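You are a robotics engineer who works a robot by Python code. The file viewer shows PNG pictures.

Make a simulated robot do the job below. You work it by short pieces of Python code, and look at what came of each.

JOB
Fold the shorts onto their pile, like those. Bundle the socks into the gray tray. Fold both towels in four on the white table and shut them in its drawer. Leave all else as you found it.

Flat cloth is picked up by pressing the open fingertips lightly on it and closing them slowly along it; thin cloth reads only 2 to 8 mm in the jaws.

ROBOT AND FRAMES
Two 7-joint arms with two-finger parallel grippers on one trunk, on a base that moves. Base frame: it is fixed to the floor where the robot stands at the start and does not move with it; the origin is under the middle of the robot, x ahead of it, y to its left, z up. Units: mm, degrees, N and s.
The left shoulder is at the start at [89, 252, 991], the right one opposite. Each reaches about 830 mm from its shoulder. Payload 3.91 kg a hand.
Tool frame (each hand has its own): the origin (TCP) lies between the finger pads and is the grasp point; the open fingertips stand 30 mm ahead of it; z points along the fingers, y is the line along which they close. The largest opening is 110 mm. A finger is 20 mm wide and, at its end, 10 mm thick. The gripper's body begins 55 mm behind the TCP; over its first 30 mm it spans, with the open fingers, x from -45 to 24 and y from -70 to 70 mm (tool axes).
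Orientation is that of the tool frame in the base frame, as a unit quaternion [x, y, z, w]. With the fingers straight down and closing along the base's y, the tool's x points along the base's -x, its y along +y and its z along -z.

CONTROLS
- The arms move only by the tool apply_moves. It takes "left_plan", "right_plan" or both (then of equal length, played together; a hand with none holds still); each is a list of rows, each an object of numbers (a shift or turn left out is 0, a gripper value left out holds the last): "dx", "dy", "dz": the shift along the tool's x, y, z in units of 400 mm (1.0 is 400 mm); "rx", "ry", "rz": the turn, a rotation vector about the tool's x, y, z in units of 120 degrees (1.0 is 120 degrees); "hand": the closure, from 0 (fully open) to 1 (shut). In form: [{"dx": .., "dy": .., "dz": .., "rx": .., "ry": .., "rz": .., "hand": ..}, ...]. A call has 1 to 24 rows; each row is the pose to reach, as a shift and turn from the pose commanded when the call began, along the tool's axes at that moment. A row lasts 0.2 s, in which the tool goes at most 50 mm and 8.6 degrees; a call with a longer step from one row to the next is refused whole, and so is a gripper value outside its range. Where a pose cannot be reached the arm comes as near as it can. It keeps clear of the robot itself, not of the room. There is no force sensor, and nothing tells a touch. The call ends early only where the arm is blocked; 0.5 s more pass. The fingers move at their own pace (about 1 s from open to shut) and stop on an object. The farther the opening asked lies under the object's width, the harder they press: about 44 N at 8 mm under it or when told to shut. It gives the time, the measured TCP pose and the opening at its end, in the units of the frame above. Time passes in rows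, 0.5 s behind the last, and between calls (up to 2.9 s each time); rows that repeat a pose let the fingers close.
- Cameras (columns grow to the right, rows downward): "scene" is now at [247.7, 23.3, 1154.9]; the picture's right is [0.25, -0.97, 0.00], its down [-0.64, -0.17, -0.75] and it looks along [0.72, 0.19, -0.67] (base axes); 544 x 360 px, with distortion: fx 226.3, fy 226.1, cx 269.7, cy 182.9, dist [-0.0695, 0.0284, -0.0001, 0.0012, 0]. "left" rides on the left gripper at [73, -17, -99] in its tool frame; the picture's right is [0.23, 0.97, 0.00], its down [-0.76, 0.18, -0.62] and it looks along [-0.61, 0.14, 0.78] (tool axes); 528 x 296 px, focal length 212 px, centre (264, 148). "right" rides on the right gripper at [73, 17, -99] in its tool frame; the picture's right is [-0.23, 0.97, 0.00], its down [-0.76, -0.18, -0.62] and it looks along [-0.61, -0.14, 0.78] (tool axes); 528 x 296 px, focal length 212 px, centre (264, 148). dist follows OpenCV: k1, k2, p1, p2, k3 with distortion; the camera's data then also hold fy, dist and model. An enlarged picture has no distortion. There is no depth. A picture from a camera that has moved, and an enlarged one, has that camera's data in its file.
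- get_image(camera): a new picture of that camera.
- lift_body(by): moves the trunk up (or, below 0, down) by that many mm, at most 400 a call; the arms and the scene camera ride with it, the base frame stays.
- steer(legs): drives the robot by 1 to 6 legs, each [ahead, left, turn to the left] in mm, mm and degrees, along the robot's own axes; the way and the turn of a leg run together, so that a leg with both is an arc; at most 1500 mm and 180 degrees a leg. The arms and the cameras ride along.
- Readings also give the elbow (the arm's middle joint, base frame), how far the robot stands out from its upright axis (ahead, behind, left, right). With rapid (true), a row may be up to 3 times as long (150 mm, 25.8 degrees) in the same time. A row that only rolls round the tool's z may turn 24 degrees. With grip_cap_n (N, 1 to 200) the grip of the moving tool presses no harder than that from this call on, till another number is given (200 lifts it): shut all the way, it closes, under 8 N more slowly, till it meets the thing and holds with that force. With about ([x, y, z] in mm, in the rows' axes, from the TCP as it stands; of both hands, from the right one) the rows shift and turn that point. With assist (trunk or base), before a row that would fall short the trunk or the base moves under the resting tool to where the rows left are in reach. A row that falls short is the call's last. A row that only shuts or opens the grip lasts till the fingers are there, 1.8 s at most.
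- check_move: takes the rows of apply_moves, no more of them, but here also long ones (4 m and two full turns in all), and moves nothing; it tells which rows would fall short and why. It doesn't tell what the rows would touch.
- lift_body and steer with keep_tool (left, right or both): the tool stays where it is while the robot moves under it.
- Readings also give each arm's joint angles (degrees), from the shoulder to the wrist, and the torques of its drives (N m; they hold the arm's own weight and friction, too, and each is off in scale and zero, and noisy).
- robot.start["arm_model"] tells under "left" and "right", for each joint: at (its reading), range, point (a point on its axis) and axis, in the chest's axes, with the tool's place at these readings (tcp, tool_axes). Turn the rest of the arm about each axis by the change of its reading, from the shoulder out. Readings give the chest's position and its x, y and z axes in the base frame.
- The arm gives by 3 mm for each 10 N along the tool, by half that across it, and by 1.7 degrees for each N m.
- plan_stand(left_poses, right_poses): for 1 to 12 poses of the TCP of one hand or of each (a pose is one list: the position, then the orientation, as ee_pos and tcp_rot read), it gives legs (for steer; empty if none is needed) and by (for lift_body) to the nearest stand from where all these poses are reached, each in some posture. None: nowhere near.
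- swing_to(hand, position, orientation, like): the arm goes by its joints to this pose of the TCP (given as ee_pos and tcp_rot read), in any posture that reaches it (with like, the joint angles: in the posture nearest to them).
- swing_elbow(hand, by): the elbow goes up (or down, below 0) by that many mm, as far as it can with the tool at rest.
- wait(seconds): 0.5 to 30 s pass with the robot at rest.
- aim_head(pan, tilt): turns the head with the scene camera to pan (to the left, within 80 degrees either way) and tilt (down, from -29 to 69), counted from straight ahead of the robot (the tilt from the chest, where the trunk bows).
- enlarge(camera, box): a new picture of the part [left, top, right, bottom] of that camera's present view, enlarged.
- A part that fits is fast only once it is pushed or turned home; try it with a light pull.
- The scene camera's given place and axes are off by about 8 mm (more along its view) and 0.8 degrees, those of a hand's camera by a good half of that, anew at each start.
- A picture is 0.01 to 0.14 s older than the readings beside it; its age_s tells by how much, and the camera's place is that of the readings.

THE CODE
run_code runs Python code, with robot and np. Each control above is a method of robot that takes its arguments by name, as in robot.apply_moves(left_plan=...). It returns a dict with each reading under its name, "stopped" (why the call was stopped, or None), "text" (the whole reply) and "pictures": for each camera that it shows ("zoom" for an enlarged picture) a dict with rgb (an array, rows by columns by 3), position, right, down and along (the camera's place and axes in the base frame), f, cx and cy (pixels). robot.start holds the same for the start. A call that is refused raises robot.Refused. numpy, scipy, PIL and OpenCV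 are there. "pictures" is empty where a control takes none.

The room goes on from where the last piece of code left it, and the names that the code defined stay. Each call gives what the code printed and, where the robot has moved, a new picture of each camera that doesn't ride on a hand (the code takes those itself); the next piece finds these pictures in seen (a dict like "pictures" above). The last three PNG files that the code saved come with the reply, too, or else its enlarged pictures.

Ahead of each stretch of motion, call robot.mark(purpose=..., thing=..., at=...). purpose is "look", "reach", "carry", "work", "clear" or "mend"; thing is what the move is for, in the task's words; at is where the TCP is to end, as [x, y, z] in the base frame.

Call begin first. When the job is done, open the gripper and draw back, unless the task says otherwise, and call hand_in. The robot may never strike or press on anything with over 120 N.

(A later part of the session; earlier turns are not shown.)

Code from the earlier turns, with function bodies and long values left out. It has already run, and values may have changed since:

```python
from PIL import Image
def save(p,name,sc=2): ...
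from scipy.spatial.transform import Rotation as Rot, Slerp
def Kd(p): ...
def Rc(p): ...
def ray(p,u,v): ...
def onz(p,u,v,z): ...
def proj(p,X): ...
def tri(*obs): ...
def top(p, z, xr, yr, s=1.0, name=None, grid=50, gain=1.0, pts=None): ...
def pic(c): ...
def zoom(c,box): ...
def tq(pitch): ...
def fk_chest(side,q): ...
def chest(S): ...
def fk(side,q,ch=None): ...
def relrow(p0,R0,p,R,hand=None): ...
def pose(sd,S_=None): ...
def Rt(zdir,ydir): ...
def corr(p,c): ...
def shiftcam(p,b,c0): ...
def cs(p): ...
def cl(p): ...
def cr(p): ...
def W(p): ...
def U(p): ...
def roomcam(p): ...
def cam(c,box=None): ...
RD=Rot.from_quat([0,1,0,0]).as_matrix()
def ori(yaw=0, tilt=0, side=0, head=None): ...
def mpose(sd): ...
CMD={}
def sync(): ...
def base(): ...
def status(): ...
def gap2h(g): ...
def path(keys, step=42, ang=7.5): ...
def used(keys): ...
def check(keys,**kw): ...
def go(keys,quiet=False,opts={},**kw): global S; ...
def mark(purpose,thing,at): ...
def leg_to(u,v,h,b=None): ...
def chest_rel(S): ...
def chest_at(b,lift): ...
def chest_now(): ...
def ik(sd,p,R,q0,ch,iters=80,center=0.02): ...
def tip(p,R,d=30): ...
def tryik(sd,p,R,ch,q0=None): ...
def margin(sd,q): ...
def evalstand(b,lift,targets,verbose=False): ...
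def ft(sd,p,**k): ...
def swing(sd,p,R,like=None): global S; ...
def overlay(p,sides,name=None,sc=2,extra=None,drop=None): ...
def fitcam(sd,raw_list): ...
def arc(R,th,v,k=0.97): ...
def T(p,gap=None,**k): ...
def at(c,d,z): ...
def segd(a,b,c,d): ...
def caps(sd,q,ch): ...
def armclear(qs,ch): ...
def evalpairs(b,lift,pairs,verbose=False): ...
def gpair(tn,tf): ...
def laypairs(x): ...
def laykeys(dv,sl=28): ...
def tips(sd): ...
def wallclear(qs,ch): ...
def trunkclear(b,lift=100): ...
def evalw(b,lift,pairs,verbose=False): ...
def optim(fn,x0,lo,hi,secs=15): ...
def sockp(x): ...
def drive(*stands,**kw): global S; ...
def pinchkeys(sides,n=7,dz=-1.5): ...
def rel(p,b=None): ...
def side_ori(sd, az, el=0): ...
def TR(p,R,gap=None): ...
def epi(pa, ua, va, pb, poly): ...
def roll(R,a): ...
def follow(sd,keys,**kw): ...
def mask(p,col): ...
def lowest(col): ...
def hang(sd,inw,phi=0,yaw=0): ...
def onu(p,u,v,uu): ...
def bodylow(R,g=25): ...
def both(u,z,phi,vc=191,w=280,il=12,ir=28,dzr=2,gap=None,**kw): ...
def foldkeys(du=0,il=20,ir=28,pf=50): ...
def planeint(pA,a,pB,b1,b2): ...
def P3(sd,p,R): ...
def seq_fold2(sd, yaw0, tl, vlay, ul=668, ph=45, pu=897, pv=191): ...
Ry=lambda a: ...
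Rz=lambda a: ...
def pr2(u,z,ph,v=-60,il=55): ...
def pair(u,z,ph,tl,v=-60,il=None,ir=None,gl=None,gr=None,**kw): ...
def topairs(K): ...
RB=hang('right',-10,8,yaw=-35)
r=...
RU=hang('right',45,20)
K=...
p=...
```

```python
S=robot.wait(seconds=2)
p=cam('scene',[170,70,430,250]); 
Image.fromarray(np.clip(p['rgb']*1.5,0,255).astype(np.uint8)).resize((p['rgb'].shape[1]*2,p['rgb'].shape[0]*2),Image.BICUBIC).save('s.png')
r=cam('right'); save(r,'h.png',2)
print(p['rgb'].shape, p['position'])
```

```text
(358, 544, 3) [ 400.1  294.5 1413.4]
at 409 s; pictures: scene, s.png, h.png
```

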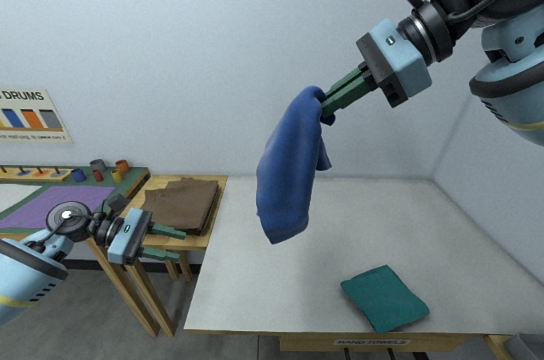

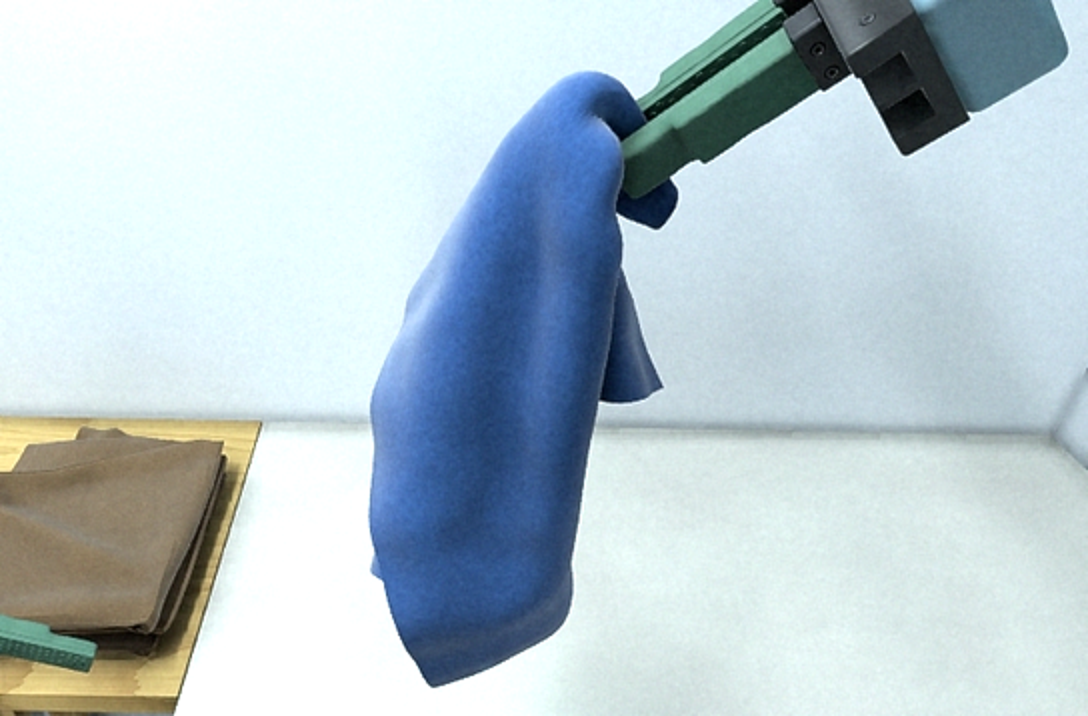

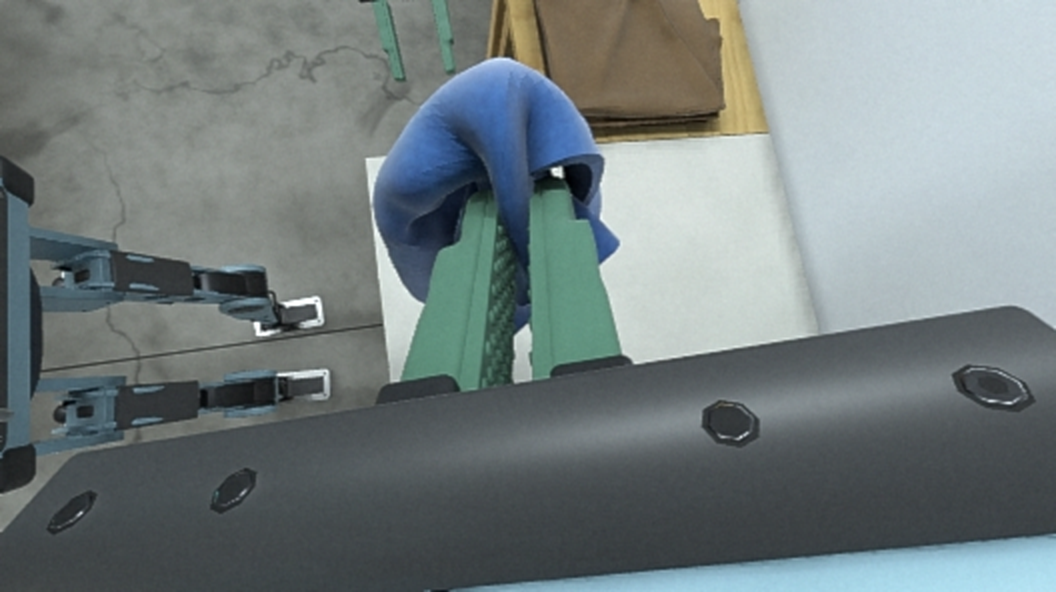

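```python
for uu in (700,750,800): print(onu(p,432/2,686/2,uu),onu(p,372/2,570/2,uu))
RA=hang('left',100,0,yaw=15)
print(RA.round(2))
K=[dict(left=TR([725,395,1055],RA,40),step=30)]
mark("reach","blue towel",[717,424,1050])
if check(K):
    go(K)
    p=cam('scene',[200,150,360,256]); l=cam('left')
    Image.fromarray(np.clip(p['rgb']*1.5,0,255).astype(np.uint8)).resize((p['rgb'].shape[1]*2,p['rgb'].shape[0]*2),Image.BICUBIC).save('s.png')
    save(l,'h.png',2)
```

```text
[ 700.   287.6 1062.5] [ 700.   316.7 1141.3]
[ 750.   286.4 1004. ] [ 750.   320.4 1096. ]
[800.  285.2 945.5] [ 800.   324.1 1050.6]
[[-0.  -1.   0.2]
 [ 0.2 -0.3 -0.9]
 [ 1.   0.   0.2]]
6 rows: every row is in reach
t 410.8 stopped None base [254.4 296.3   0.5] trunk [-484.0, 31.0] out [540.0, 280.0, 480.0, 500.0]
  left [ 717.6  424.3 1050.1] err [0.2 0.8 0.3] 0.2 gap 40.5 q [29.4, 29.1, -17.4, 102.7, -57.3, 51.8, -76.4] elb [383.8 703.5 953. ] tq [12.34, 4.1, 5.08, 6.42]
  right [ 741.   198.4 1339.7] err [0.2 1.1 0. ] 0.0 gap 7.0 q [104.4, 33.7, -46.0, 95.0, -79.0, 85.5, -33.1] elb [ 570.6 -120.5 1251. ] tq [20.18, 0.12, 11.39, 1.88]
at 411 s; pictures: scene, s.png, h.png
```

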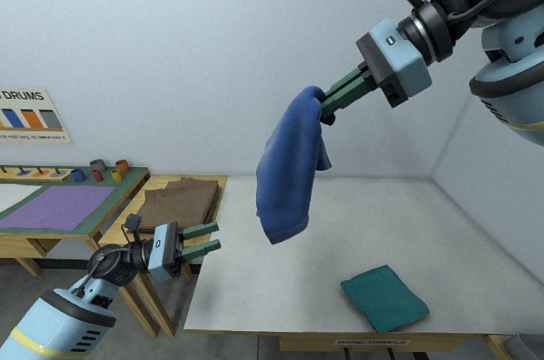

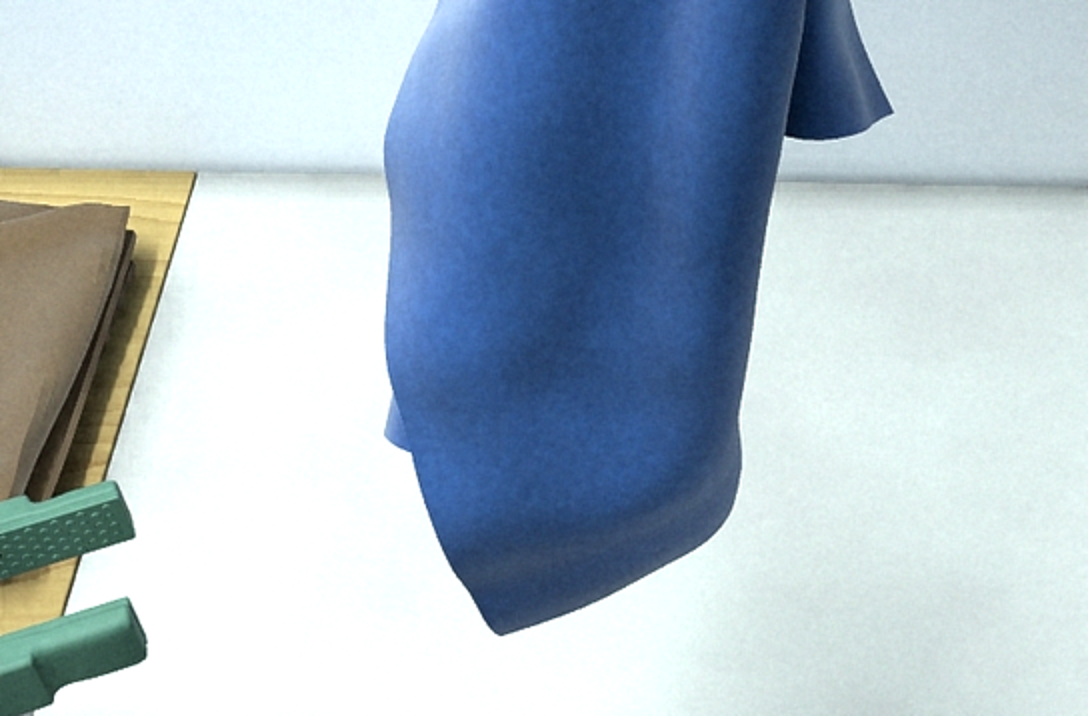

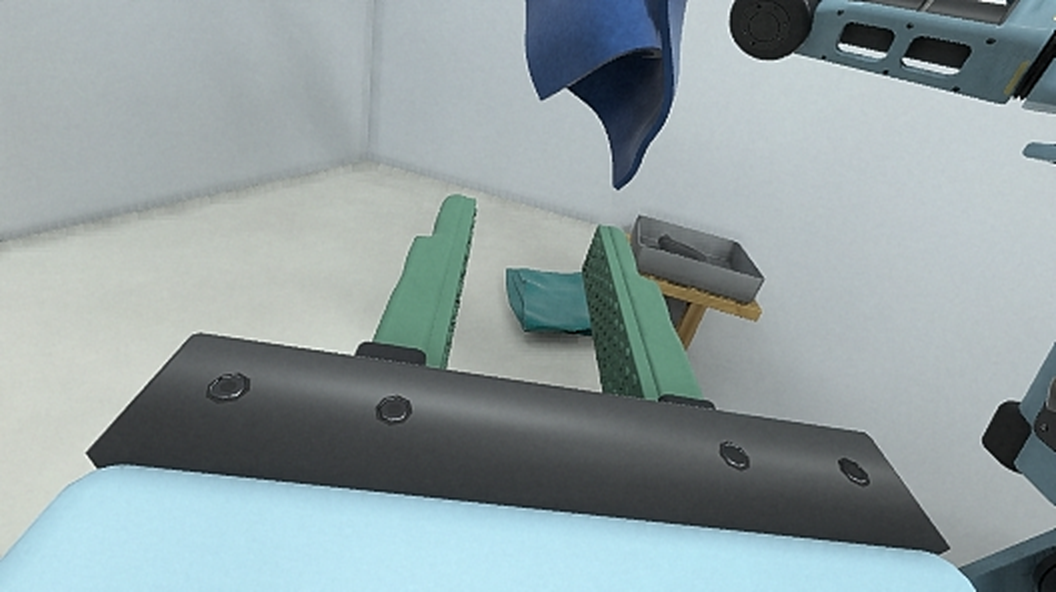

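```python
print('corner',tri((p,500/2,635/2),(l,618/2,189/2)))
print('other',tri((p,386/2,436/2),(l,541/2,99/2)))
print('right bend',tri((p,730/2,520/2),(l,580/2,100/2)))
for px in ((455,570),(430,505),(410,440)):
    print(px,planeint(p,(px[0]/2,px[1]/2),l,(630/2,175/2),(668/2,110/2)))
for px in ((560,615),(620,588),(680,555)):
    print(px,planeint(p,(px[0]/2,px[1]/2),l,(614/2,180/2),(606/2,130/2)))
lz=cam('left',[240,0,400,110]); Image.fromarray(np.clip(lz['rgb']*1.6,0,255).astype(np.uint8)).resize((lz['rgb'].shape[1]*2,lz['rgb'].shape[0]*2),Image.BICUBIC).save('h.png')
```

```text
corner (array([ 700.9,  285.2, 1055.8]), [2.4, 2.4])
other (array([ 748. ,  320.6, 1092.4]), [1.8, 1.8])
right bend (array([ 734.6,  215.3, 1085.1]), [7.4, 7.4])
(455, 570) [ 688.1  298.2 1100.8]
(430, 505) [ 682.   304.8 1131.6]
(410, 440) [ 676.3  309.4 1159.3]
(560, 615) [ 706.3  267.  1062.4]
(620, 588) [ 711.1  249.1 1069.2]
(680, 555) [ 716.7  231.4 1077.6]
at 411 s; pictures: h.png
```

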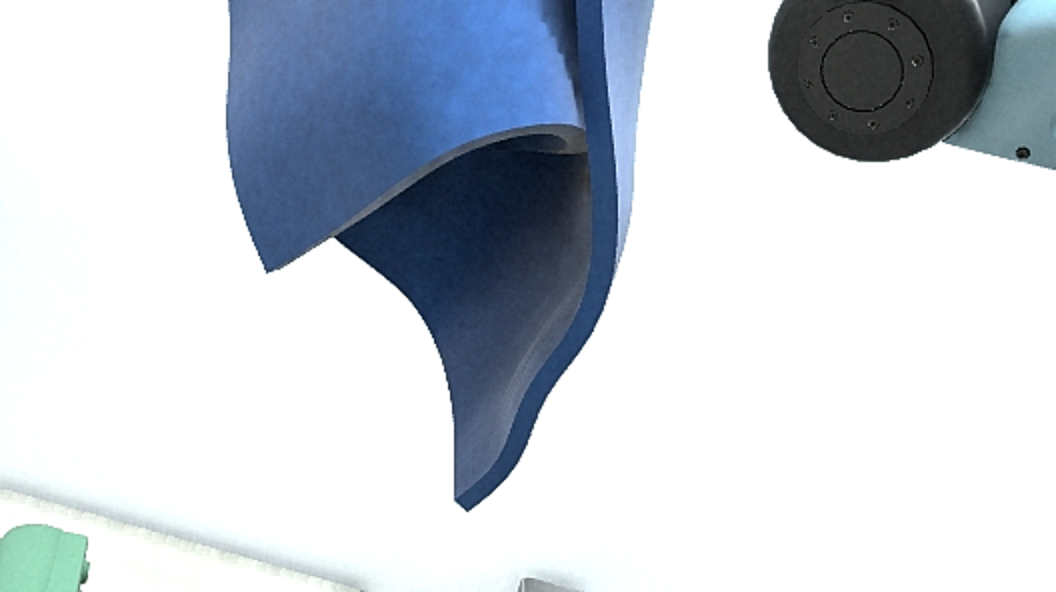

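```python
RA2=hang('left',114,0,yaw=15)
tgt=np.array([704,263,1076.])
K=[dict(left=TR(tgt-65*RA2[:,2],RA2,32),step=25),dict(left=TR(tgt,RA2,30),n=4)]
mark("reach","blue towel",list(tip(tgt,RA2)))
if check(K):
    go(K)
    lz=cam('left',[180,20,380,140]); Image.fromarray(np.clip(lz['rgb']*1.4,0,255).astype(np.uint8)).resize((lz['rgb'].shape[1]*2,lz['rgb'].shape[0]*2),Image.BICUBIC).save('h.png')
    p=cam('scene',[200,170,360,276]); Image.fromarray(np.clip(p['rgb']*1.3,0,255).astype(np.uint8)).resize((p['rgb'].shape[1]*2,p['rgb'].shape[0]*2),Image.BICUBIC).save('s.png')
```

```text
8 rows: every row is in reach
t 413.5 stopped None base [254.4 296.3   0.5] trunk [-484.0, 31.0] out [540.0, 280.0, 360.0, 500.0]
  left [ 696.6  290.  1064. ] err [-0.3  0.5  0.2] 0.1 gap 30.8 q [27.7, 9.3, -25.2, 101.1, -59.9, 44.0, -87.1] elb [382.9 590.6 915.1] tq [11.68, -1.67, 2.77, 8.23]
  right [ 740.9  198.3 1339.5] err [ 0.1  1.  -0.2] 0.0 gap 7.0 q [104.4, 33.7, -46.0, 95.0, -79.0, 85.6, -33.1] elb [ 570.6 -120.5 1251. ] tq [20.2, -0.03, 11.51, 1.82]
at 414 s; pictures: scene, h.png, s.png
```

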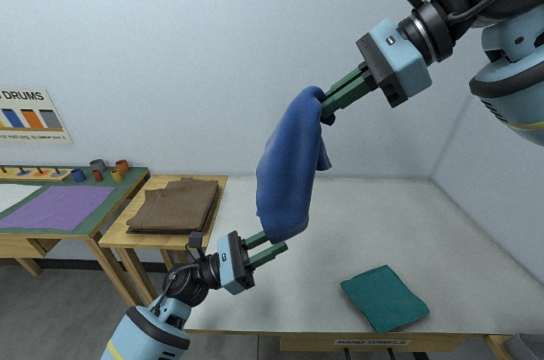

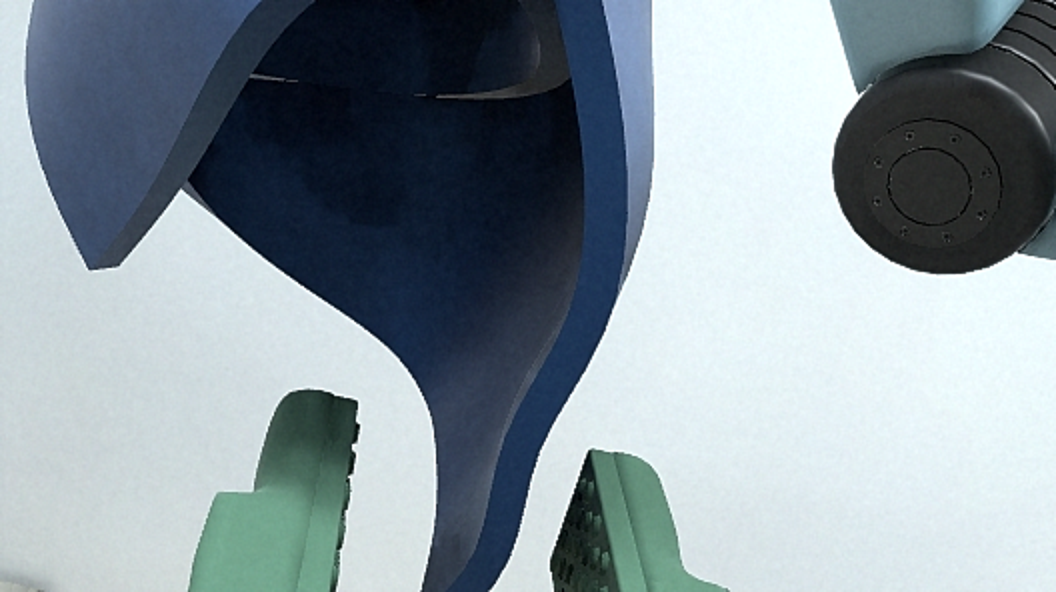

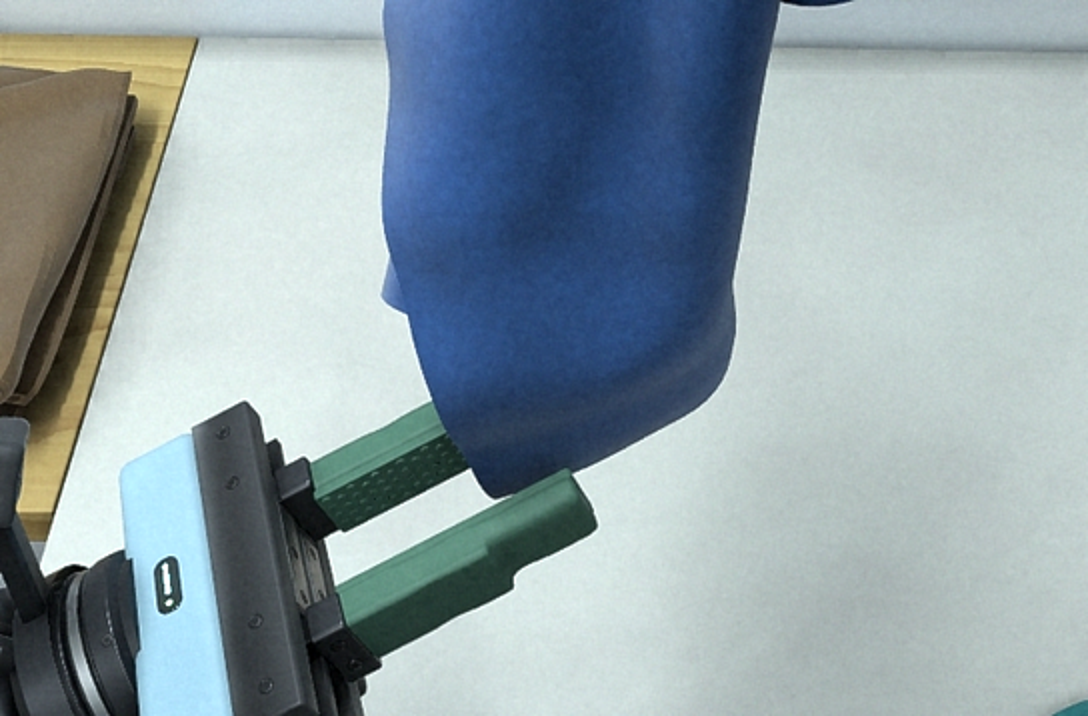

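```python
go([dict(left=TR(tgt+[0,0,1],RA2,0),n=4)])
g=S['text']; 
RLh=hang('left',35,10)
K=[dict(left=TR([715,345,1140],hang('left',85,5,yaw=10)),right=TR([748,215,1300],RU),step=25),
   dict(left=TR([735,360,1270],hang('left',55,10,yaw=5)),right=TR([745,200,1240],RU),step=25),
   dict(left=TR([740,340,1335],RLh),right=TR([742,215,1150],hang('right',55,15)),step=25),
   dict(right=TR([742,215,1148],hang('right',55,15),30),n=2),
   dict(right=TR([715,110,1110],hang('right',75,10),36),step=30)]
check(K)
```

```text
t 415.2 stopped None base [254.4 296.3   0.5] trunk [-484.0, 31.0] out [540.0, 280.0, 360.0, 500.0]
  left [ 697.   289.7 1065. ] err [0.1 0.2 0.2] 0.1 gap 2.8 q [27.8, 9.4, -25.2, 101.2, -60.0, 43.8, -87.0] elb [382.9 590.6 915.1] tq [12.33, -2.15, 3.02, 7.67]
  right [ 741.   198.1 1339.6] err [ 0.2  0.8 -0.1] 0.0 gap 7.0 q [104.4, 33.7, -46.0, 95.0, -79.0, 85.5, -33.1] elb [ 570.6 -120.5 1251. ] tq [20.05, 0.42, 11.05, 1.79]
22 rows: every row is in reach
at 415 s; pictures: scene
```

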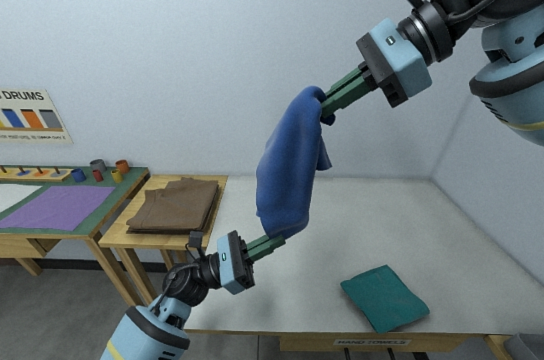

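```python
mark("work","blue towel",[735,357,1360])
go(K)
S=robot.wait(seconds=3)
def bright(p,name,g=1.4): Image.fromarray(np.clip(p['rgb']*float(g),0,255).astype(np.uint8)).resize((p['rgb'].shape[1]*2,p['rgb'].shape[0]*2),Image.BICUBIC).save(name)
p=cam('scene',[110,60,450,285]); bright(p,'s.png',1.3)
r=cam('right'); save(r,'h.png',2)
```

```text
t 420.4 stopped None base [254.4 296.3   0.5] trunk [-484.0, 31.0] out [530.0, 280.0, 440.0, 590.0]
  left [ 735.4  358.1 1359.2] err [-0.3  0.9 -0. ] 0.3 gap 2.8 q [114.0, 22.8, -51.3, 83.1, -78.3, 97.2, -24.9] elb [ 588.5  657.3 1301.8] tq [19.41, -0.79, 7.02, 0.54]
  right [ 714.2   81.3 1117.9] err [0.6 0.2 0.3] 0.2 gap 36.0 q [51.7, 53.2, -27.9, 101.0, -51.6, 68.2, -72.6] elb [ 431.2 -213.1 1079. ] tq [16.32, 7.56, 11.91, 3.79]
at 424 s; pictures: scene, s.png, h.png
```

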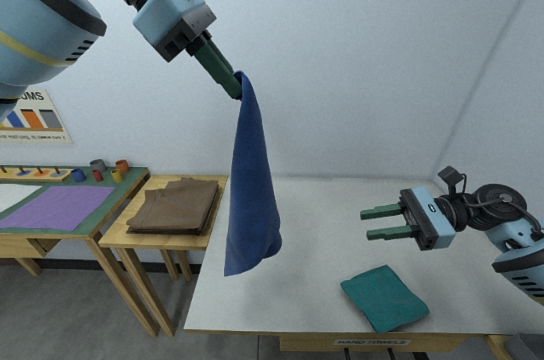

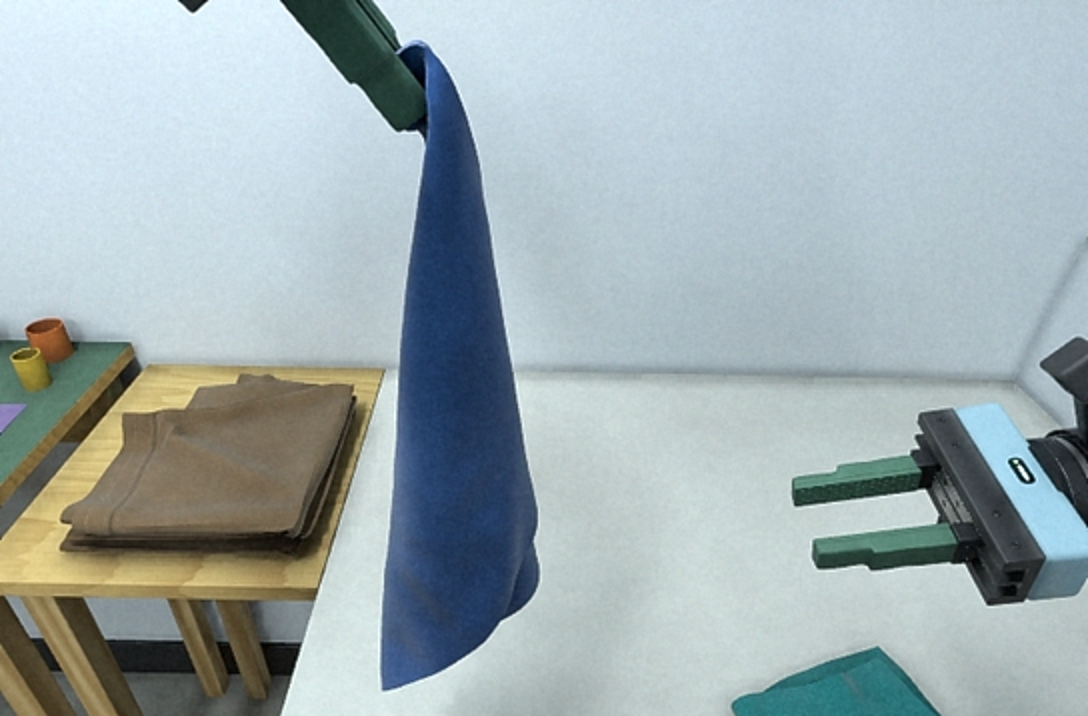

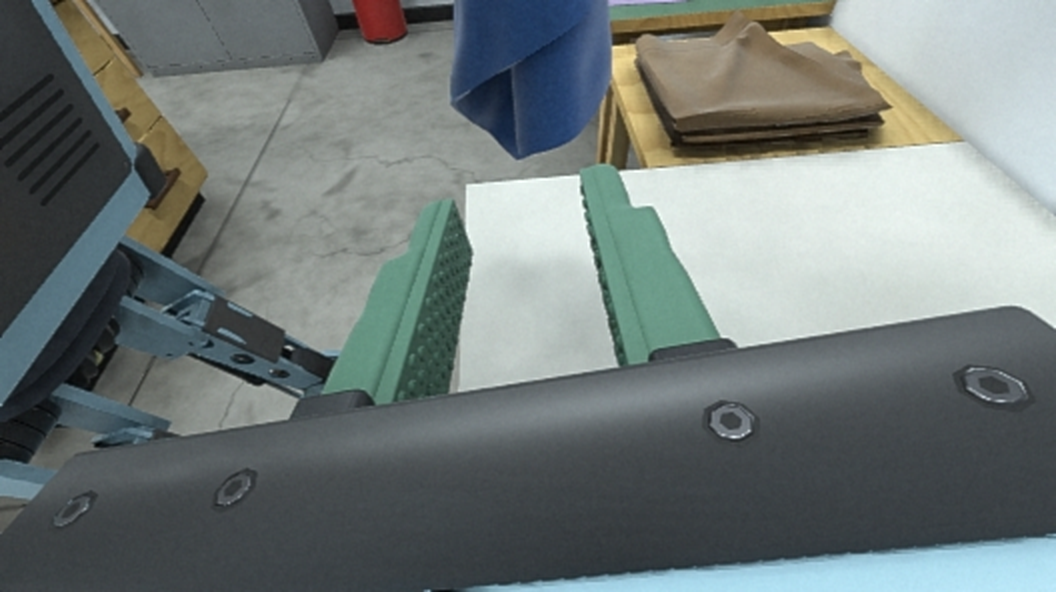

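```python
p=cam('scene',[180,190,320,283]); bright(p,'s.png',1.5)
r=cam('right',[190,0,350,90]); bright(r,'h.png',1.6)
l=cam('left'); bright(l,'l.png',1.2)
```

```text
at 428 s; pictures: s.png, h.png, l.png
```

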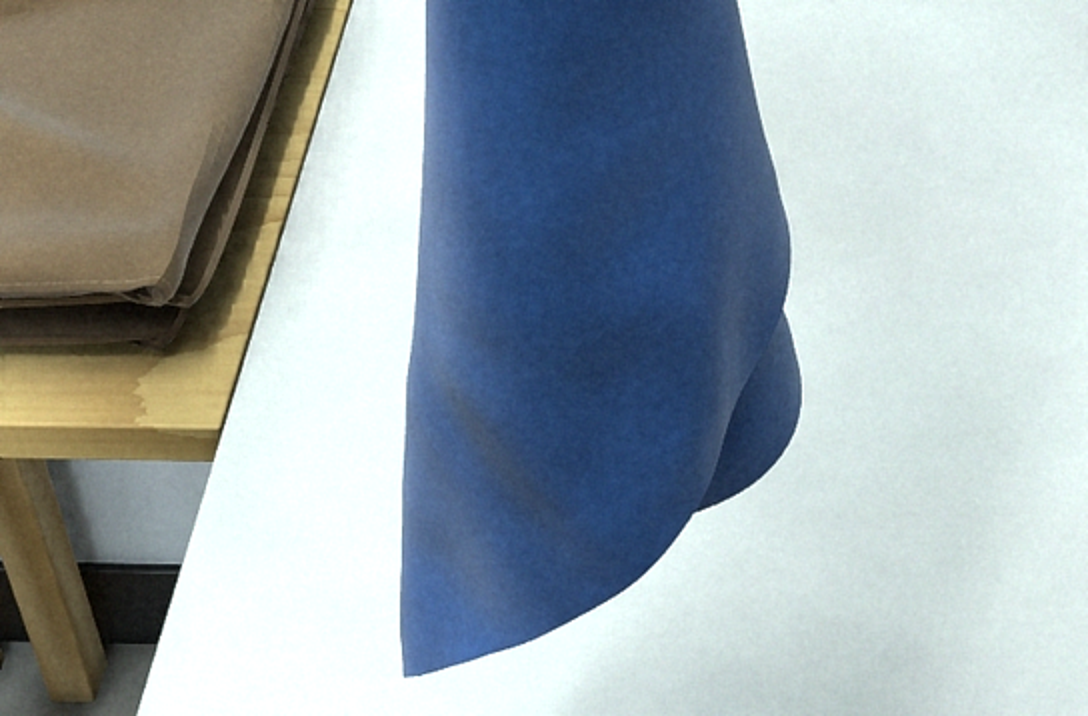

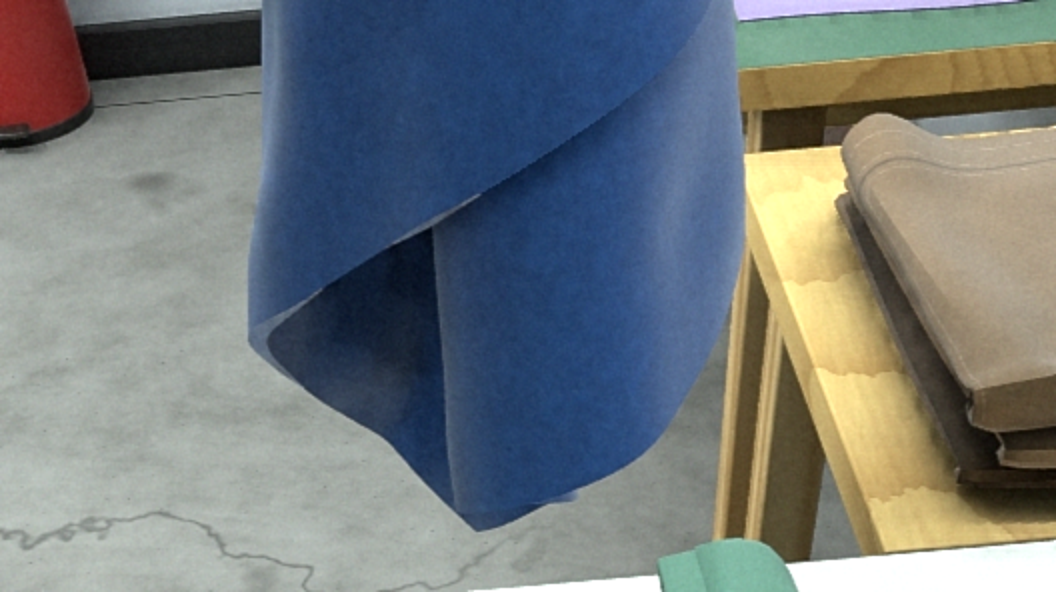

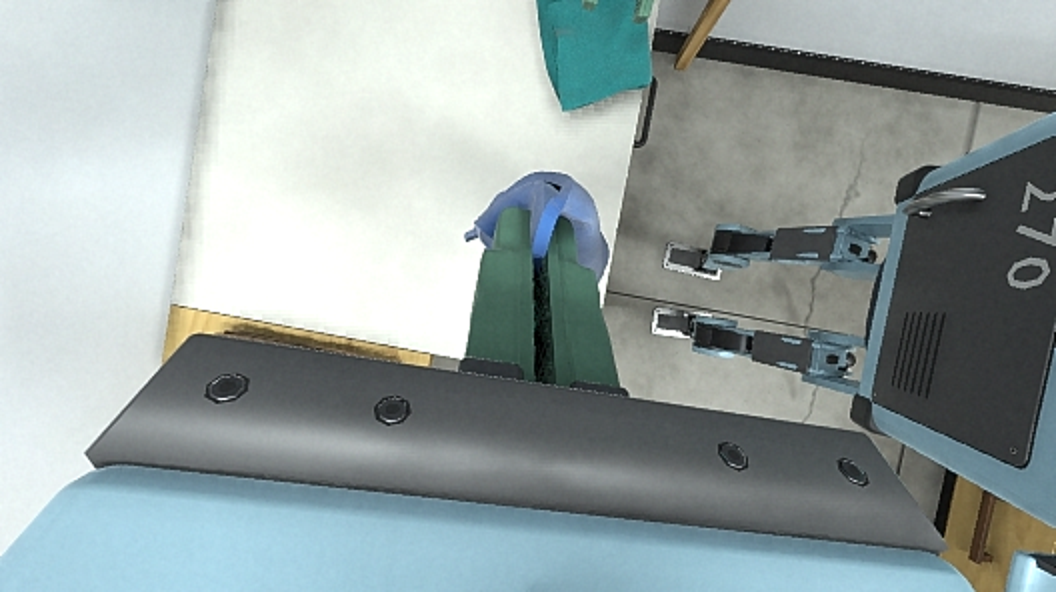

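```python
for nm,px in (('low',(478,531)),('left ext',(249,340)),('kink',(385,440)),('small',(577,495))):
    print(nm,tri((p,403/2,677/2),(r,px[0]/2,px[1]/2)))
print(tri((p,535/2,640/2),(r,249/2,340/2)))
print(tri((p,790/2,260/2),(r,700/2,30/2)))
print(tri((p,800/2,400/2),(r,650/2,450/2)))
for z in (1000,1050,1100): print(z,onz(l,466/2,236/2,z),onz(l,608/2,255/2,z))
```

```text
low (array([718.1, 386.7, 924.4]), [8.3, 8.3])
left ext (array([ 663.6,  370.6, 1003.8]), [4.4, 4.4])
kink (array([693. , 379.5, 963.4]), [7.9, 7.9])
small (array([738.5, 392.9, 919.3]), [23.3, 23.3])
(array([ 666.4,  336.2, 1020.4]), [6.6, 6.6])
(array([ 750.6,  269.8, 1092. ]), [18.6, 18.6])
(array([ 749.7,  264.9, 1024.3]), [11.1, 11.1])
1000 [ 831.6  326.7 1000. ] [ 670.2  318.  1000. ]
1050 [ 821.3  329.5 1050. ] [ 676.6  321.7 1050. ]
1100 [ 810.9  332.2 1100. ] [ 683.1  325.3 1100. ]
at 428 s; pictures: none, as the robot has not moved
```

```python
Rr=lambda R,a:R@Rot.from_euler('z',a,degrees=True).as_matrix()
RLb=hang('left',30,10)
K=[dict(left=TR([735,345,1335],Rr(RLb,65)),right=TR([715,120,1085],hang('right',85,5),34),n=9),
   dict(left=TR([730,350,1335],Rr(RLb,130)),right=TR([715,130,1050],hang('right',95,0),32),n=11)]
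mark("work","blue towel",[725,365,1360])
if check(K):
    go(K); S=robot.wait(seconds=4)
    p=cam('scene',[140,150,380,309]); bright(p,'s.png',1.4)
    r=cam('right'); bright(r,'h.png',1.3)
    l=cam('left'); bright(l,'l.png',1.1)
```

```text
20 rows: every row is in reach
t 433.1 stopped None base [254.4 296.3   0.5] trunk [-484.0, 31.0] out [520.0, 280.0, 440.0, 540.0]
  left [ 725.7  365.7 1360.7] err [0.2 0.7 0.1] 0.2 gap 2.8 q [115.9, 22.7, -52.2, 83.7, -78.4, 101.3, -153.4] elb [ 586.5  656.4 1311.1] tq [18.69, -0.22, 7.16, 0.65]
  right [ 715.5  101.  1047.2] err [ 0.5  0.9 -0.2] 0.2 gap 33.0 q [40.4, 42.5, -26.4, 90.0, -39.2, 70.0, -84.3] elb [ 417.6 -170.1 1013. ] tq [15.95, 8.67, 10.93, 5.69]
at 437 s; pictures: scene, s.png, h.png, l.png
```

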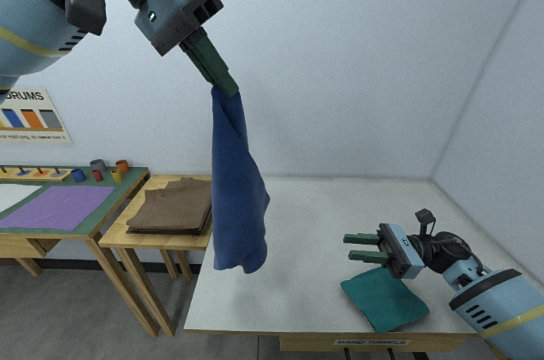

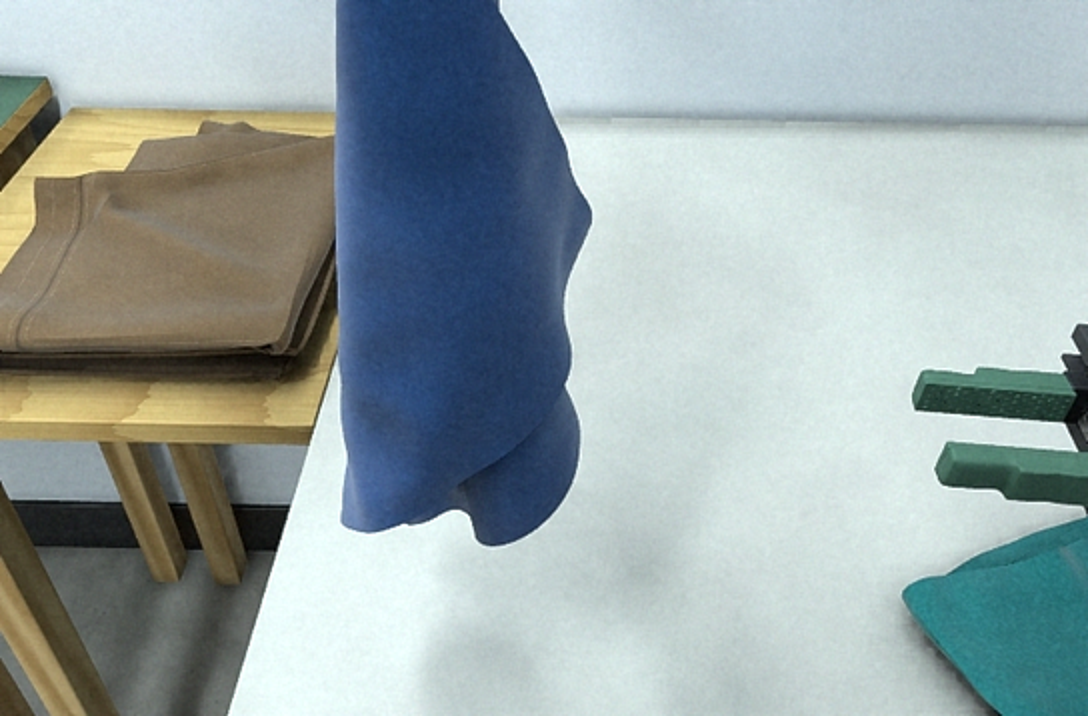

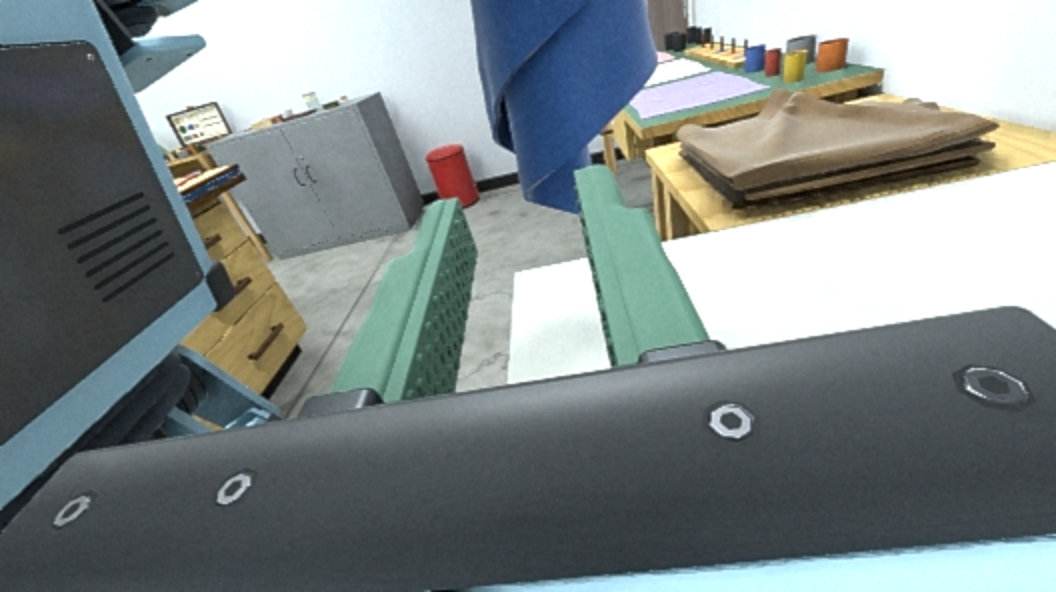

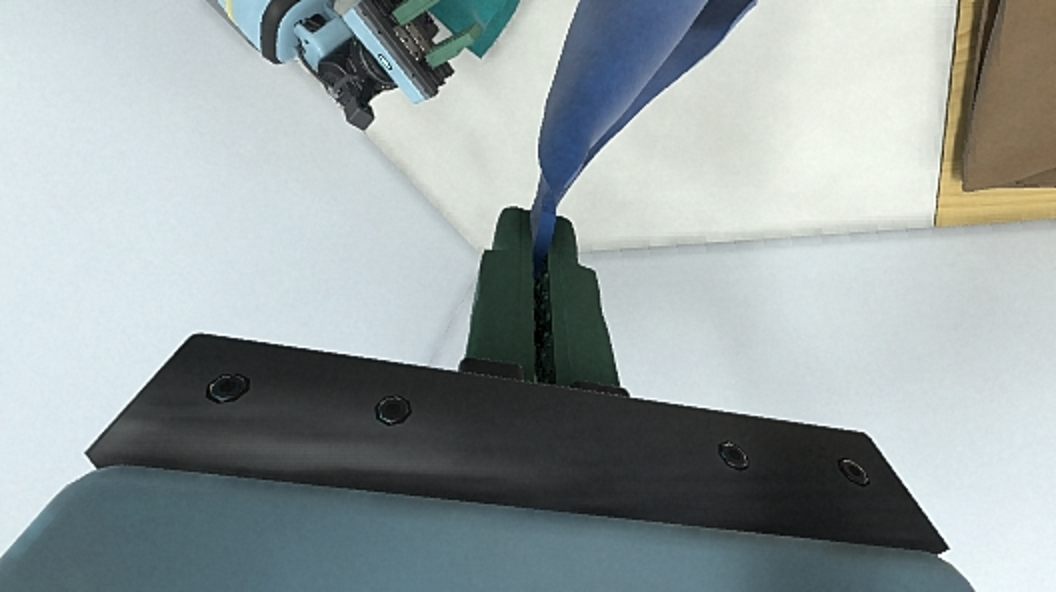

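```python
p=cam('scene',[200,120,340,240]); bright(p,'s.png',1.5)
r=cam('right',[200,0,380,101]); bright(r,'h.png',1.5)
p0=cam('scene',[140,150,380,309])
for uu in (740,770,800,830): 
    X=onu(p0,591/2,215/2,uu); print(X, np.linalg.norm(X-[730,350,1335]), proj(cam('right'),X[None]))
```

```text
[ 740.   293.5 1145. ] 198.50756640293835 [[264.4 -51.4]]
[ 770.   293.4 1121.3] 224.67235173649888 [[298.  -30.4]]
[ 800.   293.4 1097.6] 253.91325276615436 [[329.1 -11.1]]
[ 830.   293.3 1073.9] 285.2859562012414 [[357.9   6.9]]
at 437 s; pictures: s.png, h.png
```

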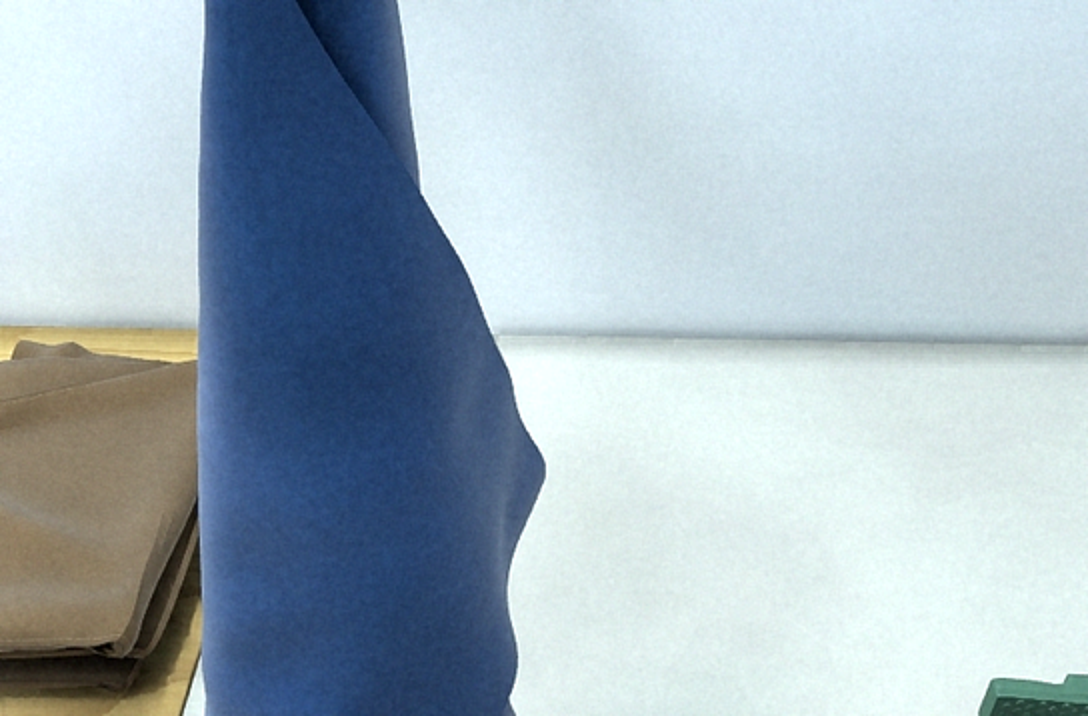

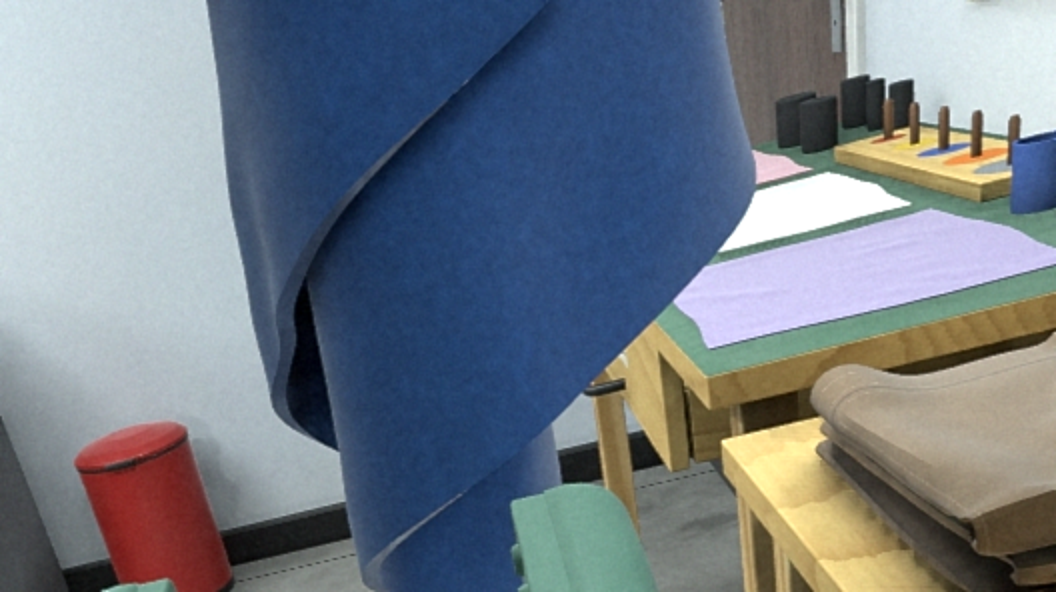

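```python
for yw,ro,ph,ln in ((-30,145,10,35),(-20,155,10,32),(-40,140,15,35),(-10,160,10,30)):
    R=Rz(yw)@Rr(hang('left',ln,ph),ro)
    q,e,a,pts=ik('left',tip([700,370,1320],R),R,np.array([116,23,-52,84,-78,101,-153.]),chest_now()); print(yw,ro,R[:,2].round(2),R[:,0].round(2),round(e,1),round(a,1),q.round(0))
    check([dict(left=TR([700,370,1320],R))])
print(CMD['left'][1][:,0])
```

```text
-30 145 [-0.2 -0.6 -0.8] [-0.1  0.8 -0.6] 17.6 21.9 [ 103.   14.  -30.   79.  -77.  114. -171.]
6 rows: left hand would fall short: row 4, 5, 6 (row 4: joint 6, 7 at its end (1 is at the shoulder); short by 5.0 mm and 7.0 degrees; another posture of the arm reaches the last pose; with assist the robot looks for a place from which the rows are in reach)
-20 155 [-0.  -0.6 -0.8] [-0.1  0.8 -0.6] 11.6 21.4 [ 103.   16.  -31.   85.  -81.  114. -171.]
6 rows: left hand would fall short: row 4, 5, 6 (row 4: joint 6, 7 at its end (1 is at the shoulder); short by 5.0 mm and 7.0 degrees; another posture of the arm reaches the last pose; with assist the robot looks for a place from which the rows are in reach)
-40 140 [-0.2 -0.6 -0.8] [ 0.   0.8 -0.6] 23.9 28.5 [ 102.   13.  -28.   76.  -76.  114. -171.]
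7 rows: left hand would fall short: row 4, 5, 6, 7 (row 4: joint 6, 7 at its end (1 is at the shoulder); short by 4.0 mm and 7.0 degrees; another posture of the arm reaches the last pose; with assist the robot looks for a place from which the rows are in reach)
-10 160 [ 0.1 -0.5 -0.8] [-0.1  0.8 -0.5] 4.6 16.0 [ 104.   18.  -33.   90.  -84.  114. -171.]
6 rows: left hand would fall short: row 4, 5, 6 (row 4: joint 6, 7 at its end (1 is at the shoulder); short by 2.0 mm and 3.0 degrees; another posture of the arm reaches the last pose; with assist the robot looks for a place from which the rows are in reach)
[-0.7  0.6 -0.4]
at 437 s; pictures: scene
```

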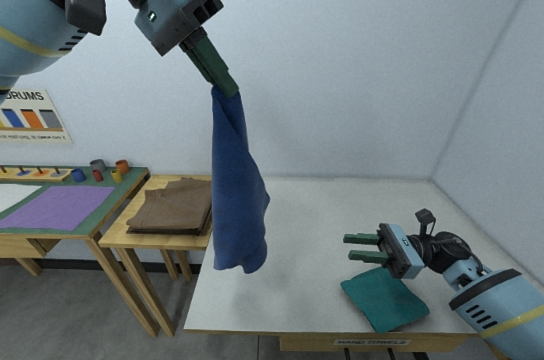

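```python
def twist(R):
    z=R[:,2]; ax=np.cross(z,[0,0,-1.]); a=np.arctan2(np.linalg.norm(ax),-z[2])
    R2=Rot.from_rotvec(ax/np.linalg.norm(ax)*a).as_matrix()@R
    return np.degrees(np.arctan2(R2[1,0],R2[0,0]))%360, np.degrees(a)
print(twist(CMD['left'][1]))
def Rtw(tw,az,ln):
    R0=Rz(tw-180)@RD
    ax=np.array([np.sin(np.radians(az)),-np.cos(np.radians(az)),0])
    return Rot.from_rotvec(ax*np.radians(ln)).as_matrix()@R0
ch=chest_now(); q0=np.array([116,23,-52,84,-78,101,-153.]); res=[]
for P_ in ([700,150,1310],[650,150,1310],[650,220,1310],[720,220,1310],[620,100,1310]):
    for az in (-60,-90,-120):
        for ln in (30,45):
            for tw in (125,110,95,80,65):
                R=Rtw(tw,az,ln); q,e,a,pts=ik('left',tip(P_,R),R,q0,ch,iters=40)
                if e<1 and a<1 and margin('left',q)>2: res.append((tw,P_,az,ln,q.round(0)))
                else: break
res.sort(key=lambda x:x[0])
for x in res[:10]: print(x)
```

```text
(np.float64(137.31417738670433), np.float64(31.47494888918549))
(95, [650, 150, 1310], -60, 45, array([ 127.,   10.,  -72.,  100.,  -90.,   70., -166.]))
(95, [650, 220, 1310], -60, 45, array([ 123.,   20.,  -67.,  109.,  -89.,   74., -169.]))
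(95, [620, 100, 1310], -60, 45, array([ 131.,    2.,  -74.,   96.,  -91.,   68., -161.]))
(110, [700, 150, 1310], -60, 30, array([ 129.,   -0.,  -72.,   75.,  -81.,   84., -169.]))
(110, [700, 150, 1310], -60, 45, array([ 125.,    9.,  -72.,   91.,  -90.,   69., -161.]))
(110, [650, 150, 1310], -60, 30, array([ 130.,    2.,  -71.,   85.,  -80.,   84., -160.]))
(110, [650, 150, 1310], -60, 45, array([ 127.,   10.,  -72.,  100.,  -91.,   70., -151.]))
(110, [650, 150, 1310], -90, 30, array([ 123.,    0.,  -65.,   76.,  -73.,   88., -166.]))
(110, [650, 150, 1310], -90, 45, array([ 113.,    6.,  -59.,   88.,  -78.,   77., -163.]))
(110, [650, 220, 1310], -60, 30, array([ 128.,   13.,  -68.,   95.,  -78.,   87., -160.]))
at 437 s; pictures: none, as the robot has not moved
```

```python
RL2=Rtw(97,-55,46)
RRa=hang('right',95,0,yaw=18); print(RRa[:,2].round(2))
K=[dict(left=TR([660,215,1325],RL2),right=TR([700,5,1075],RRa,32),n=12)]
mark("work","blue towel",[648,233,1346])
if check(K):
    go(K); S=robot.wait(seconds=4)
    p=cam('scene',[220,130,460,289]); bright(p,'s.png',1.4)
    r=cam('right'); bright(r,'h.png',1.3)
```

```text
[-0.3  0.9  0.1]
12 rows: every row is in reach
t 440.0 stopped None base [254.4 296.3   0.5] trunk [-484.0, 31.0] out [560.0, 280.0, 380.0, 560.0]
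  left [ 648.1  233.5 1345.6] err [ 0.5  0.8 -0.2] 0.5 gap 2.8 q [115.8, 13.9, -56.3, 106.6, -97.9, 85.6, -168.4] elb [ 599.3  605.5 1312. ] tq [16.56, 0.65, 7.7, -1.28]
  right [ 709.2  -23.4 1072.6] err [-0.   0.   0.2] 0.2 gap 33.0 q [54.2, 44.6, -27.3, 64.5, -32.9, 107.9, -85.1] elb [ 460.7 -178.5 1057.9] tq [17.68, 8.97, 9.8, 5.18]
at 445 s; pictures: scene, s.png, h.png
```

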